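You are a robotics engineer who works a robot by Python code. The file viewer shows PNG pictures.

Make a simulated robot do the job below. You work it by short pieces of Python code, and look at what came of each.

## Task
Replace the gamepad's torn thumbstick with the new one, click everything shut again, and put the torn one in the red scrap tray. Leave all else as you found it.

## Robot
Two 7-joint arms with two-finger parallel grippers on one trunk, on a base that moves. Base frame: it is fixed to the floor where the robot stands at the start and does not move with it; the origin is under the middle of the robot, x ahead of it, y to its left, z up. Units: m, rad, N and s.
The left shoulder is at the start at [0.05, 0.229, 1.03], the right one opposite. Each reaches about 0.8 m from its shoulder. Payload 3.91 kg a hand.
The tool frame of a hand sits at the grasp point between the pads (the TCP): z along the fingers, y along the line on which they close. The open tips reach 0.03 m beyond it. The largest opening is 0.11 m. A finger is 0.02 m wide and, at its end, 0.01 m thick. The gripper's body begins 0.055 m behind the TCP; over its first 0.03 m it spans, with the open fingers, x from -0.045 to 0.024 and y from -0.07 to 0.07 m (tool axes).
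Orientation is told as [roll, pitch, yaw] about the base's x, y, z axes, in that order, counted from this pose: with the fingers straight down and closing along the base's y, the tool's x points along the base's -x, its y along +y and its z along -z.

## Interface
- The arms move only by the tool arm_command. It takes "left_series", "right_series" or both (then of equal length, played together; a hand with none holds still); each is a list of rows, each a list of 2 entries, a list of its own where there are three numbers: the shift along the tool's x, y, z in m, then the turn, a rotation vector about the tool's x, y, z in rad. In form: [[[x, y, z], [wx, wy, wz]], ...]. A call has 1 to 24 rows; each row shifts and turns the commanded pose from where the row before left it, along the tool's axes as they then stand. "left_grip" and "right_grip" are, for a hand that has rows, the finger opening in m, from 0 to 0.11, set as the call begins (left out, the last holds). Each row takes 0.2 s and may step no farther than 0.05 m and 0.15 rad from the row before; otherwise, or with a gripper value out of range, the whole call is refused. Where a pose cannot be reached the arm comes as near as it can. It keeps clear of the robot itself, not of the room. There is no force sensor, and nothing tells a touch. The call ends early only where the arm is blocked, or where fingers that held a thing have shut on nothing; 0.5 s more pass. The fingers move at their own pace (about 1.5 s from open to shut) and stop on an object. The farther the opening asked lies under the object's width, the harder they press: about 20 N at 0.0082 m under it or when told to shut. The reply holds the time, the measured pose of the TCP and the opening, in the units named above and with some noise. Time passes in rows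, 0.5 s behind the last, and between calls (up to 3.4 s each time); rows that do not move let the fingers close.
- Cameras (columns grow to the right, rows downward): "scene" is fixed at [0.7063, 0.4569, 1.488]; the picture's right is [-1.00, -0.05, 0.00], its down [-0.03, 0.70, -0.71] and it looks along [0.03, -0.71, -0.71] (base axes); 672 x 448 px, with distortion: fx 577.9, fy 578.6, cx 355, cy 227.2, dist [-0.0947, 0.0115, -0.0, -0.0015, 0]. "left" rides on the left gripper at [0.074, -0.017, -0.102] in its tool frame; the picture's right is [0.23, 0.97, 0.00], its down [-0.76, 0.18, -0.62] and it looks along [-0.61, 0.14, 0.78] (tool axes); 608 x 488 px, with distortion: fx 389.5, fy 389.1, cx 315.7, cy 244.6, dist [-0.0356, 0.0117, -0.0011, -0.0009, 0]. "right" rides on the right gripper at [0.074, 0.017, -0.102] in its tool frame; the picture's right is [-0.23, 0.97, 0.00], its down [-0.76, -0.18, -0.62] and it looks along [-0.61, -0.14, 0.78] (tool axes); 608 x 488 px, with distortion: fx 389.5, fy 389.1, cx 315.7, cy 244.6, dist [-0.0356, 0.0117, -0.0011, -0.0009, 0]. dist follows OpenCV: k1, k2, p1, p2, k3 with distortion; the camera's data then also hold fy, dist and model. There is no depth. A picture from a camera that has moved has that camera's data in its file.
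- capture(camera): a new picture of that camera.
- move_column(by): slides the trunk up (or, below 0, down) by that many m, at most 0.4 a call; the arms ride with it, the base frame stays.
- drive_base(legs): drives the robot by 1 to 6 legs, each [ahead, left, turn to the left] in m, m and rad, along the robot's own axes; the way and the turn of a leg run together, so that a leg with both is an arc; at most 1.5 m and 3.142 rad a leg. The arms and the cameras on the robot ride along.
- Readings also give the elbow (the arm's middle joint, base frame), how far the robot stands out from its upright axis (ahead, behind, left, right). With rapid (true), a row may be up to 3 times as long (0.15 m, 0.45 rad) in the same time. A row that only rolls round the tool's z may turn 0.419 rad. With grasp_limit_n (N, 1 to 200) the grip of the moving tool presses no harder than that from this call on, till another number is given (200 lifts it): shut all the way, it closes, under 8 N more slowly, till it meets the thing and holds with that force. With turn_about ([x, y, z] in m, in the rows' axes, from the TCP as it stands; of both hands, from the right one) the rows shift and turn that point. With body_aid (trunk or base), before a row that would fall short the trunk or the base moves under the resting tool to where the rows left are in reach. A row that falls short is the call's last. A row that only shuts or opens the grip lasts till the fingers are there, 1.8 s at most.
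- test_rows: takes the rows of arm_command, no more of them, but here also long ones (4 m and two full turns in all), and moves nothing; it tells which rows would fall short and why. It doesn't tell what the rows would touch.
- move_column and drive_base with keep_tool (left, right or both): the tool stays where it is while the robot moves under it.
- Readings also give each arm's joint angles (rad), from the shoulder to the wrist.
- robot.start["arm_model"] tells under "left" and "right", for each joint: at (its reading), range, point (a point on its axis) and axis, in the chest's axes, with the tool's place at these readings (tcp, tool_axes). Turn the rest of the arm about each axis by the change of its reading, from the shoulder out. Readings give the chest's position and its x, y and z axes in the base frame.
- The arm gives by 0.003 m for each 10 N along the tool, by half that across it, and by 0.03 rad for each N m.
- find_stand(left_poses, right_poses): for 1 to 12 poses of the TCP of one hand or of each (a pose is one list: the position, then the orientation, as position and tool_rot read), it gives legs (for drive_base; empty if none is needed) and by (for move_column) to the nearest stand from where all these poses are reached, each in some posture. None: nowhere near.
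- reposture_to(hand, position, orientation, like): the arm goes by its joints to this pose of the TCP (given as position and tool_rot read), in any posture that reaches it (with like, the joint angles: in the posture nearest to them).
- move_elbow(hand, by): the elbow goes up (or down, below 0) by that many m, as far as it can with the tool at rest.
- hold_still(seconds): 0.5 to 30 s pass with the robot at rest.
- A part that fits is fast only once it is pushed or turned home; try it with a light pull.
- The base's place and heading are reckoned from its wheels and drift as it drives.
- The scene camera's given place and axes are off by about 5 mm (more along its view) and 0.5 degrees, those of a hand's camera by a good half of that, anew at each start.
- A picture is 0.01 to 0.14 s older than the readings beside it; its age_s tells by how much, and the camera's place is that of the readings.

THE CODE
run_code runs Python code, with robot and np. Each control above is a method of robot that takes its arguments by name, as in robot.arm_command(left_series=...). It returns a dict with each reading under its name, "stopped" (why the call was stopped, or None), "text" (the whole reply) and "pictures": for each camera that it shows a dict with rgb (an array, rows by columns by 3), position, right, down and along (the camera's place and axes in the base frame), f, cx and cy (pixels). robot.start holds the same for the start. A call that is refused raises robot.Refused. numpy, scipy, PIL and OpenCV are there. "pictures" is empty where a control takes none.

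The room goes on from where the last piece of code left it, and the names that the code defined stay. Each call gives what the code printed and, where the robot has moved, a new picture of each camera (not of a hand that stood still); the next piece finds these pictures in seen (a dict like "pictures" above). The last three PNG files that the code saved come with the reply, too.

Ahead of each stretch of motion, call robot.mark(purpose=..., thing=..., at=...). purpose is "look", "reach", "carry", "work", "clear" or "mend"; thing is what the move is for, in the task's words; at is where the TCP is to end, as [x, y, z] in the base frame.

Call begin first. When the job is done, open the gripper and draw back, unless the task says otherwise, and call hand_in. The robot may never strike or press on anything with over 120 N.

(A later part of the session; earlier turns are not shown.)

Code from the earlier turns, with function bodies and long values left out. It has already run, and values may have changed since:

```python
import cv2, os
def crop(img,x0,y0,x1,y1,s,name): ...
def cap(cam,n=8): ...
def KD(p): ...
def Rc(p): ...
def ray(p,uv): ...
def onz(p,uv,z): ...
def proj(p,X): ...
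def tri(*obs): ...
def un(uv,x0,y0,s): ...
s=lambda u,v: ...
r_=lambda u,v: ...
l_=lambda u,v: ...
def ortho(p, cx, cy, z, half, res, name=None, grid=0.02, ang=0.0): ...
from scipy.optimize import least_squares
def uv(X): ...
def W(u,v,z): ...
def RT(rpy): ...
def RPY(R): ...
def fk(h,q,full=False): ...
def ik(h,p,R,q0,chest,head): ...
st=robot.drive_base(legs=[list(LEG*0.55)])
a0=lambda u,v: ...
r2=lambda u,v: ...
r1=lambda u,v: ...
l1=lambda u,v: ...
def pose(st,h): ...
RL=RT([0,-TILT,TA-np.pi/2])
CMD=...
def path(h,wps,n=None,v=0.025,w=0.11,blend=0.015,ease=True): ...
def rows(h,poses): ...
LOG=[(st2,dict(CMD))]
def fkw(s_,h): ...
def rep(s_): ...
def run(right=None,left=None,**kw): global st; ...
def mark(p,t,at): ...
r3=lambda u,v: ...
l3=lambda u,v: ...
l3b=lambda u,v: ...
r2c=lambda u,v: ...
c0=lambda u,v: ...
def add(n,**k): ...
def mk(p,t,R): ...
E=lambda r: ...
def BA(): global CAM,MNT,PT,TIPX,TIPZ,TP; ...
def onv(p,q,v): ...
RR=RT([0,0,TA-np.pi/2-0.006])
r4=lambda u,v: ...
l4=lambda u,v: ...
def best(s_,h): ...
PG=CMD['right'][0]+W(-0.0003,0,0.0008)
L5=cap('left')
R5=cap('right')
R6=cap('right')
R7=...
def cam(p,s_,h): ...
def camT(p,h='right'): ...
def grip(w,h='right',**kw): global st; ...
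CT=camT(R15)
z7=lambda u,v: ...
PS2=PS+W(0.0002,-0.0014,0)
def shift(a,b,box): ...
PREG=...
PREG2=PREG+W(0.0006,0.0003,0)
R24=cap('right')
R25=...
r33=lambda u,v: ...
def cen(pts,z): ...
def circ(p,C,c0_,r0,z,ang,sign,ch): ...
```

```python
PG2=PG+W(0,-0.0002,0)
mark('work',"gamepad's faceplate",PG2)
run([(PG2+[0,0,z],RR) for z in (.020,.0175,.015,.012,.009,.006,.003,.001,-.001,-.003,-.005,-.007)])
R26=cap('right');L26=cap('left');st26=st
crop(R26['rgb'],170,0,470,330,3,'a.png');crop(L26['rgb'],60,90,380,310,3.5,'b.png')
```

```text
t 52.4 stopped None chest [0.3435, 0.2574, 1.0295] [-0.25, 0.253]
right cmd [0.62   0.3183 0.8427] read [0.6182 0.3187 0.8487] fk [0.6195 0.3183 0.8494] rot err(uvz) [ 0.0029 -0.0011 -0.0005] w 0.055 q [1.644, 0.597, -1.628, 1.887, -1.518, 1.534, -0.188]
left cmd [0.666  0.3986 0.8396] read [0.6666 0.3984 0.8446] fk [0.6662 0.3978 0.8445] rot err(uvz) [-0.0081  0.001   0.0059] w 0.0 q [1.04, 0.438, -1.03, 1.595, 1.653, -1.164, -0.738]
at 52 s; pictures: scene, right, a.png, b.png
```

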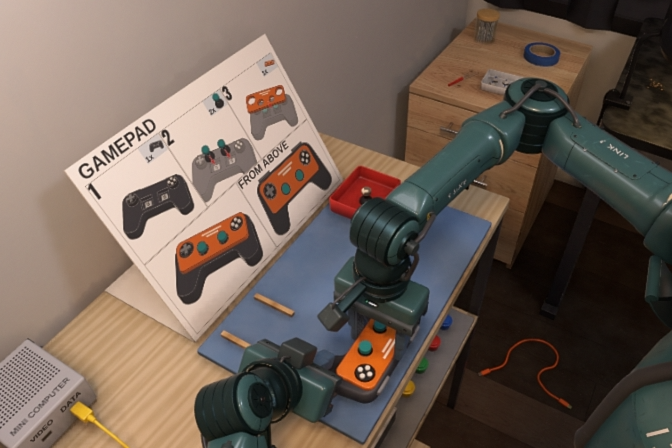

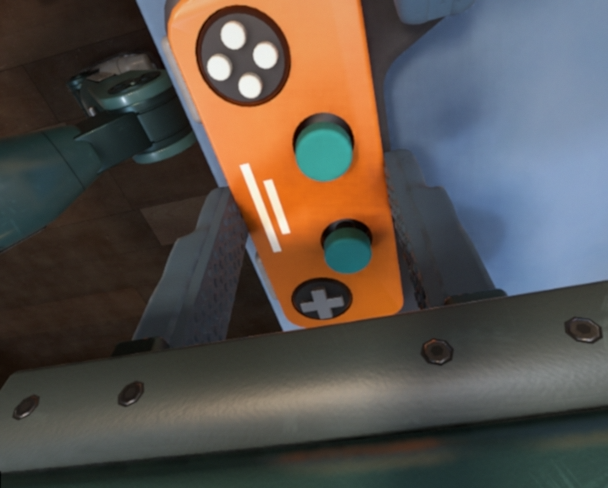

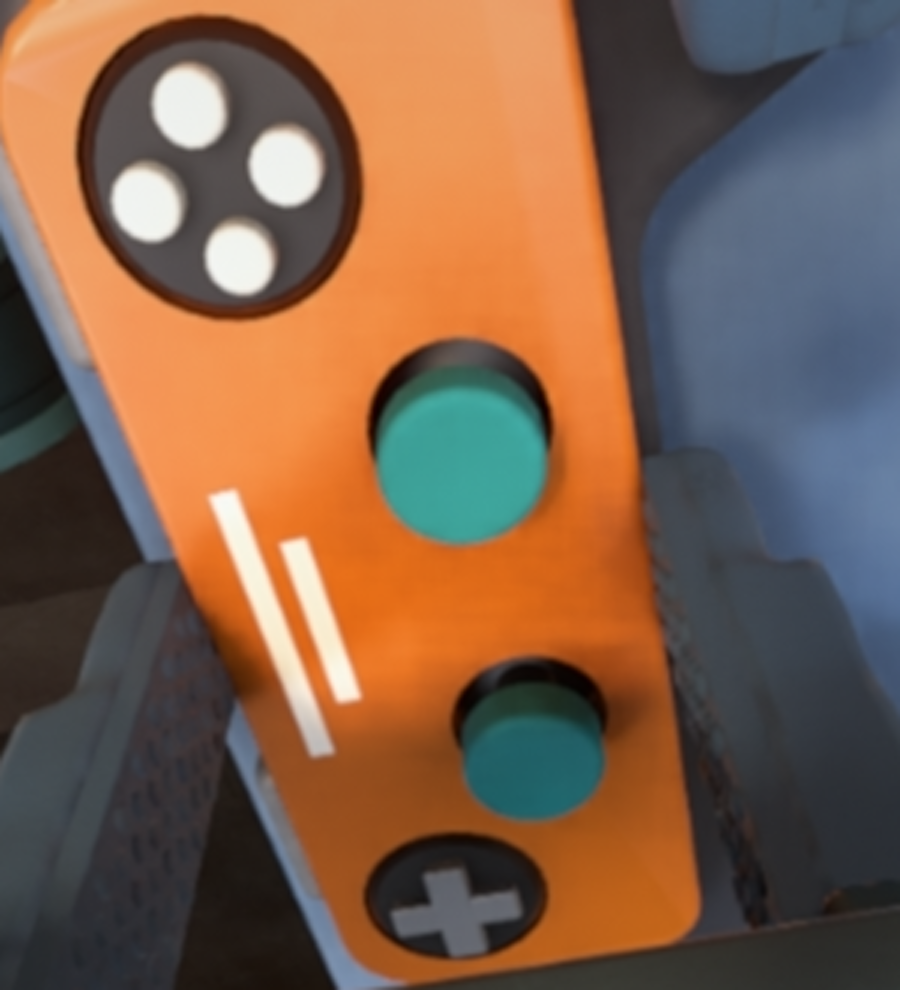

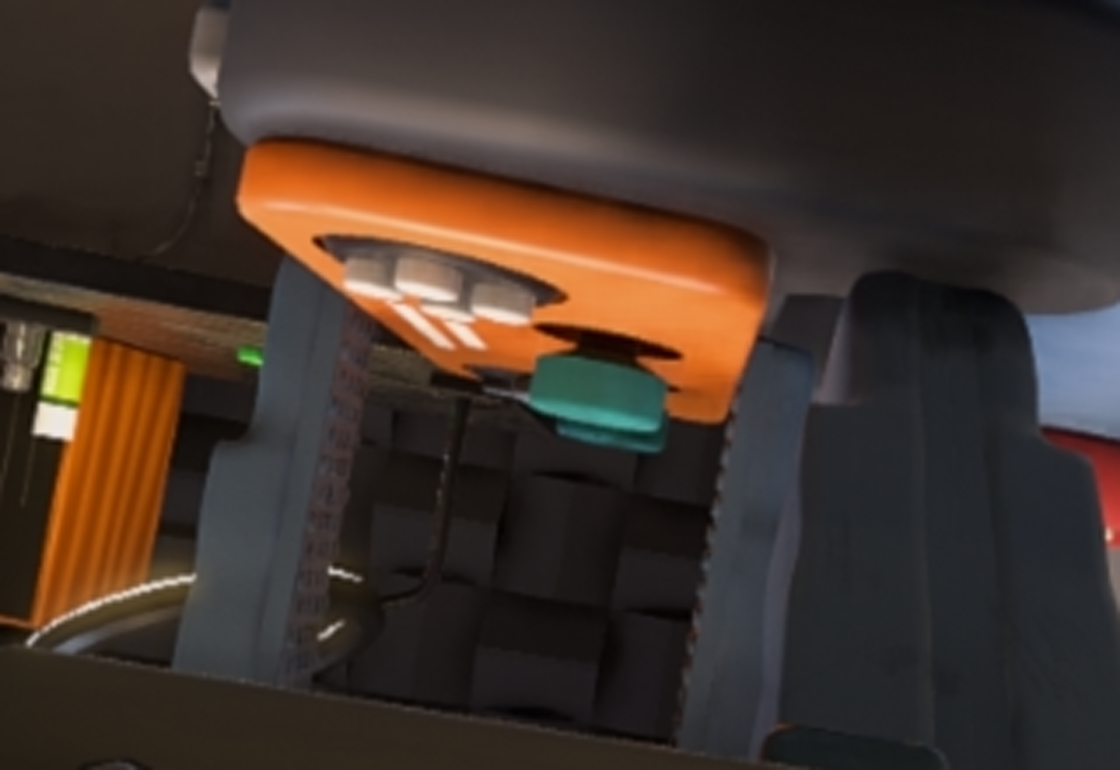

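```python
mark('work',"gamepad's faceplate",PG2)
run([(PG2+[0,0,z],RR) for z in (-.003,0,.0012,.0021)])
R27=cap('right',12);L27=cap('left',12);st27=st
boxes={'card':(425,230,525,325),'buttons':(160,160,212,182),'leftcap':(208,188,250,210),'plateN':(124,125,150,160),'plateF':(262,148,288,185),'fingerN':(105,205,135,235),'shoulder':(108,82,135,122),'handleTip':(370,95,402,180),'Rhandle':(280,168,298,186)}
for n,b in boxes.items():
    o=[]
    for La,Lb in ((L5,L26),(L26,L27)):
        try:
            d,c=shift(La,Lb,b);o.append((float(d[0]),round(float(d[1]-0.19*d[0]),2)))
        except Exception as e:o.append(None)
    print(n,o)
for n,b in {'stripes':(235,160,295,258),'buttons':(210,25,275,95),'dpad':(302,288,342,316),'capedge':(300,160,350,186),'floor':(50,30,150,150)}.items():
    print('R',n,shift(R5,R26,b)[0],shift(R26,R27,b)[0])
crop(L27['rgb'],60,90,380,310,3.5,'b.png')
```

```text
t 53.3 stopped None chest [0.3435, 0.2584, 1.0282] [-0.25, 0.253]
right cmd [0.62   0.3183 0.8518] read [0.6184 0.3188 0.8491] fk [0.6192 0.3179 0.849 ] rot err(uvz) [ 0.0006  0.0001 -0.0015] w 0.055 q [1.646, 0.597, -1.627, 1.887, -1.515, 1.538, -0.187]
left cmd [0.666  0.3986 0.8396] read [0.6672 0.3985 0.8447] fk [0.6655 0.3975 0.8443] rot err(uvz) [-0.0081  0.0011  0.0033] w 0.0 q [1.042, 0.438, -1.03, 1.597, 1.655, -1.166, -0.737]
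card [(0.81, 0.09), (-0.23, -0.05)]
buttons [(1.84, 0.13), (-0.74, -0.06)]
leftcap [(1.48, 0.13), (-0.62, -0.16)]
plateN [(1.89, 0.09), (-0.86, -0.05)]
plateF [(1.73, 0.04), (-0.73, 0.05)]
fingerN [(0.7, 0.27), (-0.19, -0.33)]
shoulder [(2.04, 0.32), (-0.84, -0.19)]
handleTip [(1.92, -0.15), (-0.85, 0.04)]
Rhandle [(1.09, 0.18), (-0.56, -0.08)]
R stripes [-0.18 -0.29] [0.02 0.02]
R buttons [ 0.05 -0.98] [-0.01 -0.01]
R dpad [-0.27  0.11] [-0.02 -0.03]
R capedge [-0.01 -0.48] [-0.02 -0.06]
R floor [-0.76  1.14] [ 0.46 -0.42]
at 53 s; pictures: scene, b.png
```

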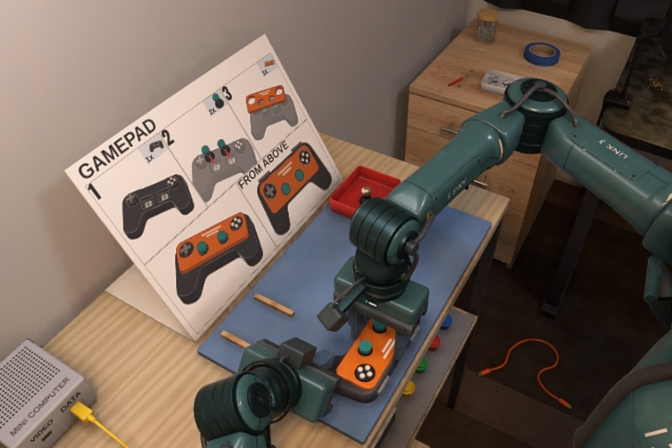

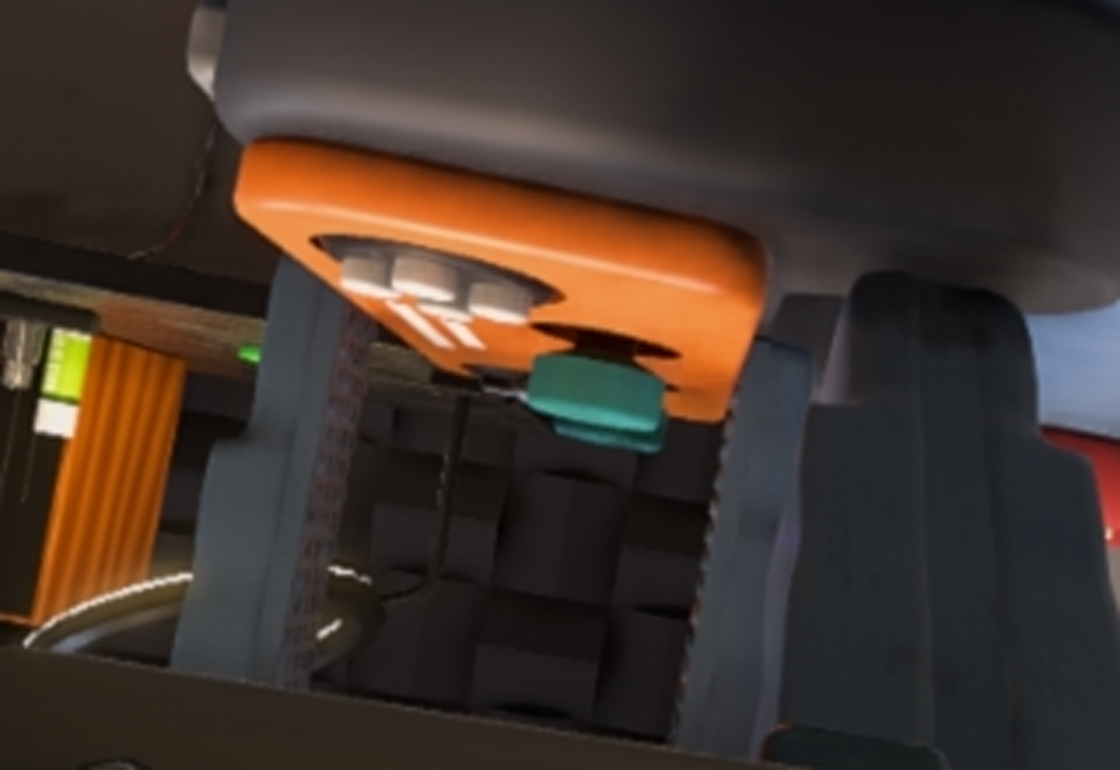

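```python
st=robot.hold_still(seconds=0.5);LOG.append((st,dict(CMD)));rep(st)
R28=cap('right',12);L28=cap('left',12)
def cmpv(La,Lb,Ra,Rb):
    for n,b in boxes.items():
        try:
            d,c=shift(La,Lb,b);print(n,(float(d[0]),round(float(d[1]-0.19*d[0]),2)))
        except Exception as e:print(n,None)
    for n,b in {'stripes':(235,160,295,258),'buttons':(210,25,275,95),'dpad':(302,288,342,316),'capedge':(300,160,350,186),'floor':(50,30,150,150)}.items():
        print('R',n,shift(Ra,Rb,b)[0])
cmpv(L26,L28,R26,R28)
```

```text
t 53.8 stopped None chest [0.3436, 0.2583, 1.0284] [-0.25, 0.253]
right cmd [0.62   0.3183 0.8518] read [0.6203 0.318  0.8504] fk [0.6193 0.318  0.8504] rot err(uvz) [-0.0018  0.0006 -0.0006] w 0.055 q [1.648, 0.595, -1.627, 1.885, -1.513, 1.541, -0.188]
left cmd [0.666  0.3986 0.8396] read [0.6673 0.3986 0.8447] fk [0.6657 0.3976 0.8446] rot err(uvz) [-0.0069 -0.0003  0.0038] w 0.0 q [1.042, 0.438, -1.03, 1.597, 1.653, -1.166, -0.737]
card (-0.43, -0.1)
buttons (-0.95, 0.66)
leftcap (-0.88, 0.61)
plateN (-0.97, 0.79)
plateF (-0.71, 0.37)
fingerN (-0.24, 0.33)
shoulder (-1.11, 0.6)
handleTip (-1.04, -0.1)
Rhandle (-0.44, 0.15)
R stripes [ 0.01 -0.03]
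R buttons [ 0.02 -0.06]
R dpad [0.01 0.03]
R capedge [ 0.01 -0.17]
R floor [ 0.76 -2.1 ]
at 54 s; pictures: scene
```

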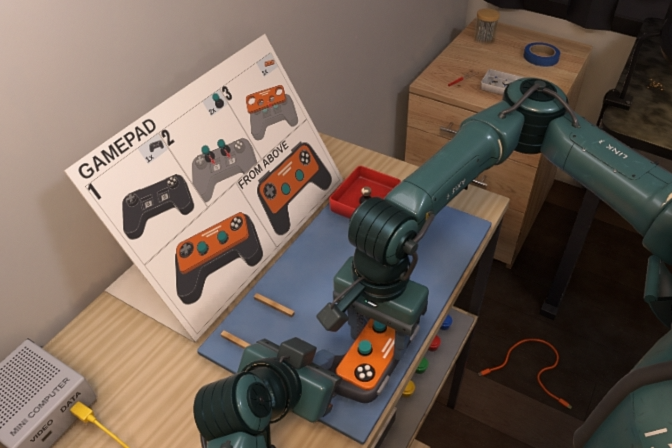

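```python
mark('clear',"gamepad's faceplate",PG2)
run([(PG2+[0,0,.0002],RR)]*2,right_grip=0.08)
assert st['right_gripper_width']>0.06
pl0=CMD['left'][0]
ER=W(0.56,0.22,0.97);EL=pl0+W(-0.07,0.13,0.11)
mark('clear','gamepad',ER)
run([(PG2+[0,0,z],RR) for z in (.006,.018,.034,.05)],[(pl0+W(0,a,b),RL) for a,b in ((.001,.005),(.004,.012),(.014,.024),(.03,.038))])
run(path('right',[ER],n=7),path('left',[EL],n=7),right_grip=0.11,left_grip=0.11)
S29=cap('scene',12);L29=cap('left');R29=cap('right')
crop(S29['rgb'],295,275,435,415,7,'a.png');crop(S29['rgb'],200,150,420,370,4,'b.png');crop(L29['rgb'],150,0,500,260,3.5,'c.png')
```

```text
t 55.2 stopped None chest [0.3435, 0.2585, 1.0284] [-0.25, 0.253]
right cmd [0.62   0.3183 0.8499] read [0.6195 0.3183 0.8486] fk [0.6201 0.3181 0.8484] rot err(uvz) [ 0.0037 -0.0073  0.0007] w 0.0801 q [1.644, 0.599, -1.628, 1.89, -1.524, 1.532, -0.188]
left cmd [0.666  0.3986 0.8396] read [0.6671 0.3986 0.8446] fk [0.6657 0.3976 0.8446] rot err(uvz) [-0.0069 -0.0011  0.0032] w 0.0 q [1.042, 0.438, -1.03, 1.597, 1.653, -1.166, -0.738]
t 56.5 stopped None chest [0.3439, 0.2582, 1.0284] [-0.25, 0.253]
right cmd [0.62   0.3183 0.8997] read [0.6213 0.3189 0.8977] fk [0.62   0.3177 0.8986] rot err(uvz) [ 0.0021 -0.0069 -0.0007] w 0.0801 q [1.723, 0.595, -1.562, 1.871, -1.428, 1.62, -0.195]
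left cmd [0.666  0.4286 0.8776] read [0.6663 0.4275 0.8776] fk [0.6653 0.428  0.8784] rot err(uvz) [0.0016 0.0037 0.008 ] w 0.0 q [1.084, 0.503, -0.976, 1.635, 1.712, -1.241, -0.717]
t 58.4 stopped None chest [0.3444, 0.2578, 1.0318] [-0.25, 0.253]
right cmd [0.56 0.22 0.97] read [0.5592 0.219  0.9683] fk [0.5585 0.2186 0.9697] rot err(uvz) [ 0.0014 -0.0046 -0.0002] w 0.1099 q [1.864, 0.946, -1.445, 2.143, -1.227, 1.775, -0.232]
left cmd [0.596  0.5286 0.9496] read [0.5955 0.5295 0.9494] fk [0.5949 0.528  0.9502] rot err(uvz) [ 0.001  -0.0031 -0.0006] w 0.1103 q [1.059, 0.843, -0.775, 1.932, 1.936, -1.368, -0.672]
at 58 s; pictures: scene, right, left, a.png, b.png, c.png
```

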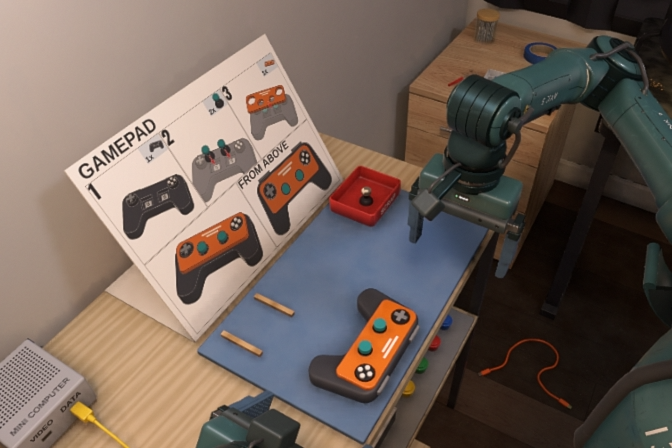

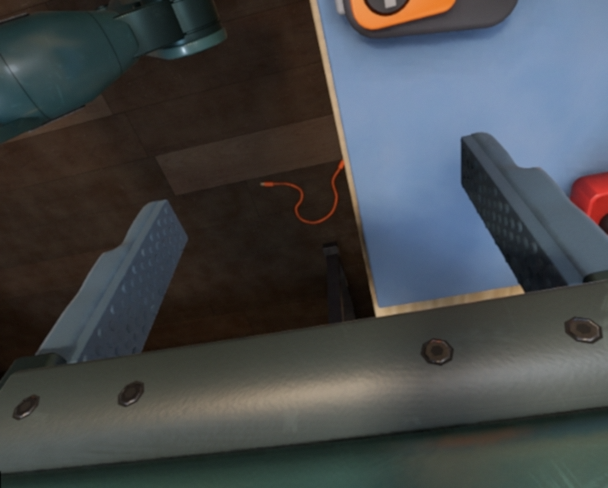

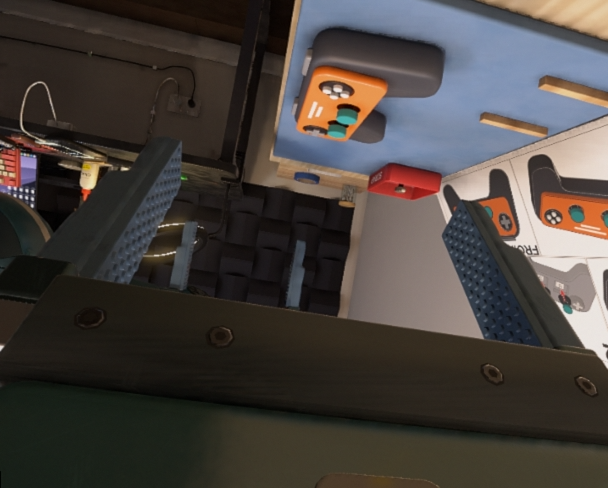

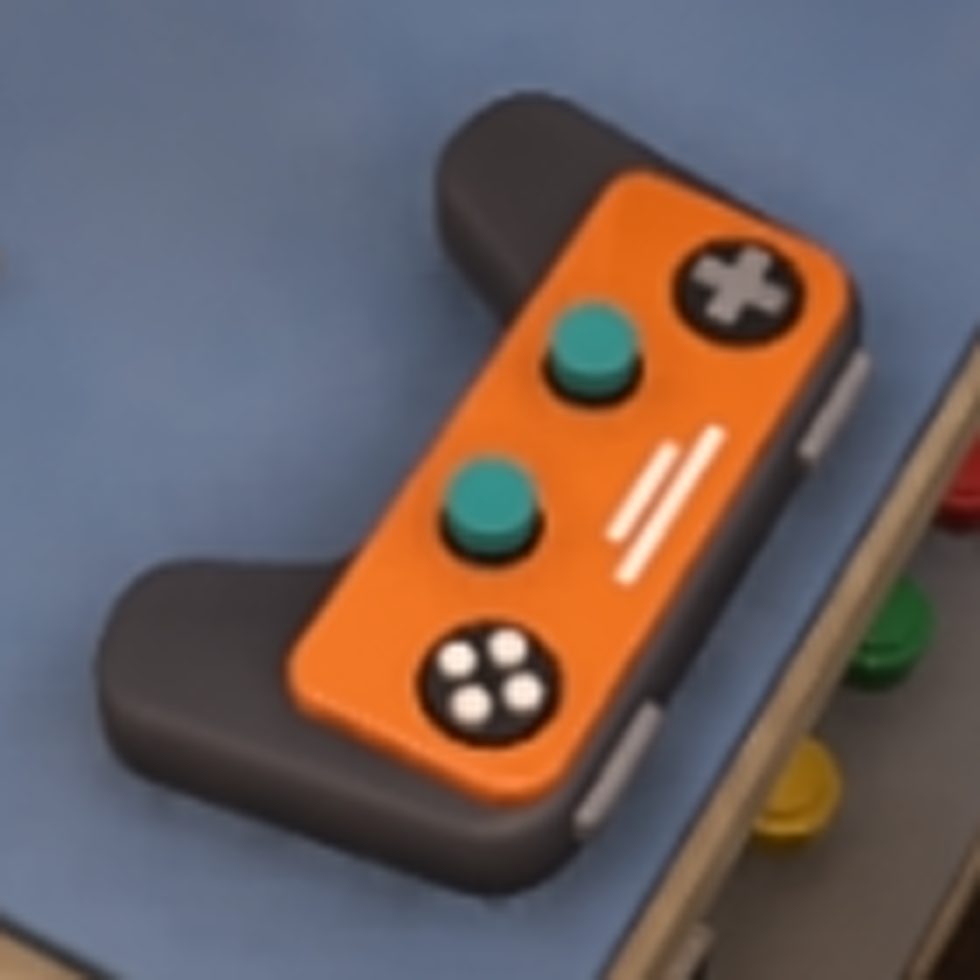

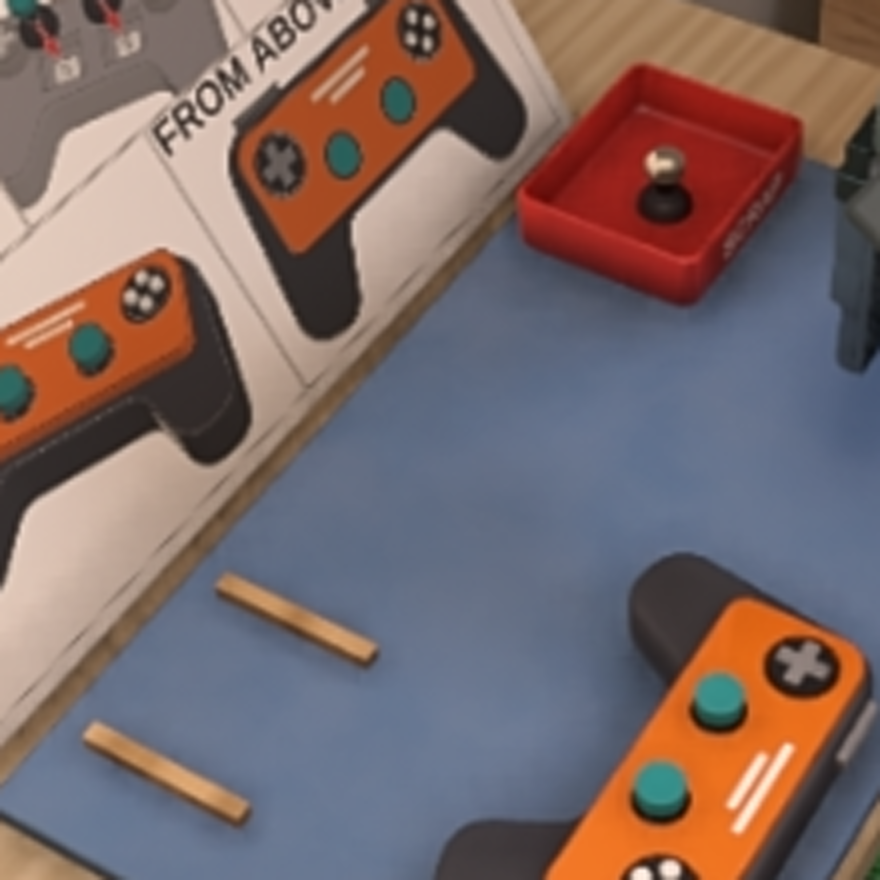

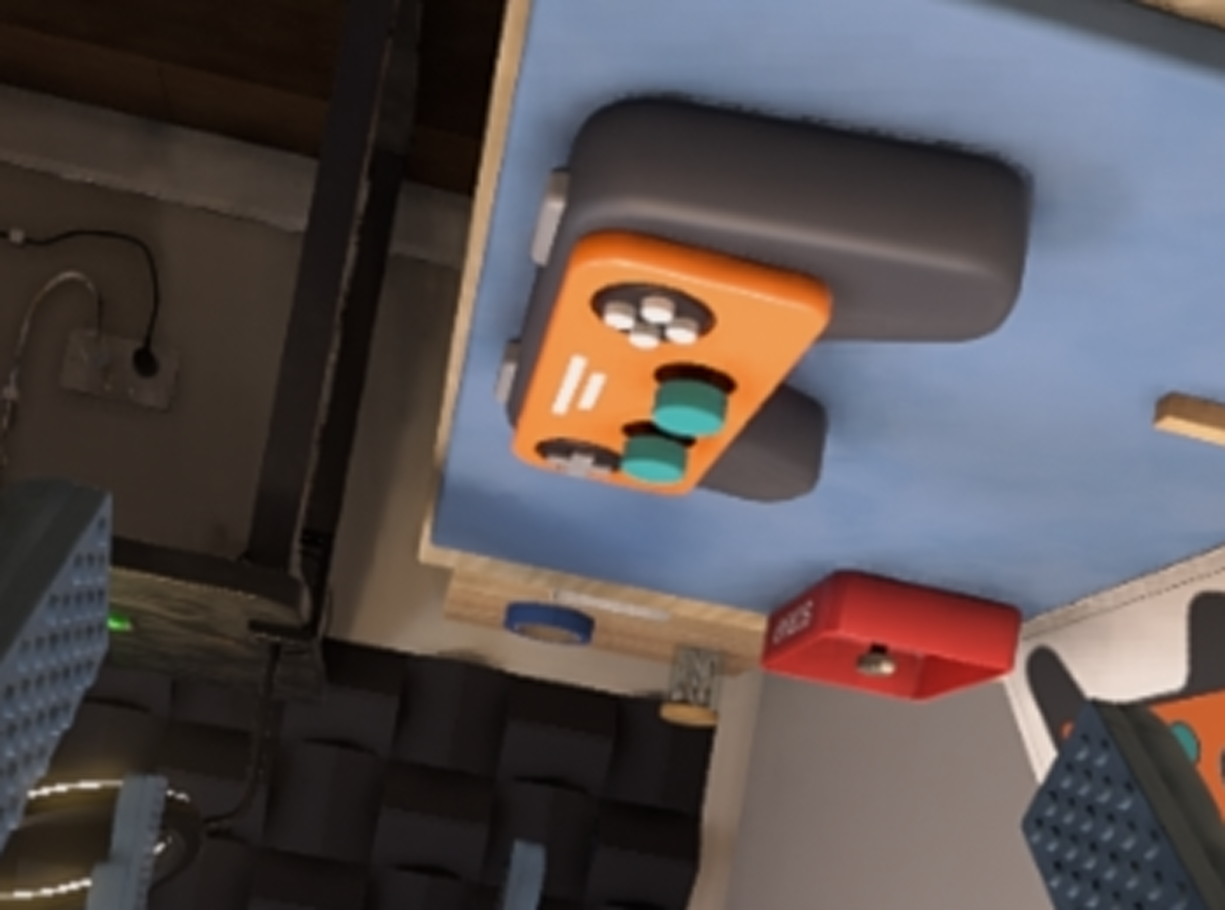

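Request:
hand_in()

```text
Handed in.
```

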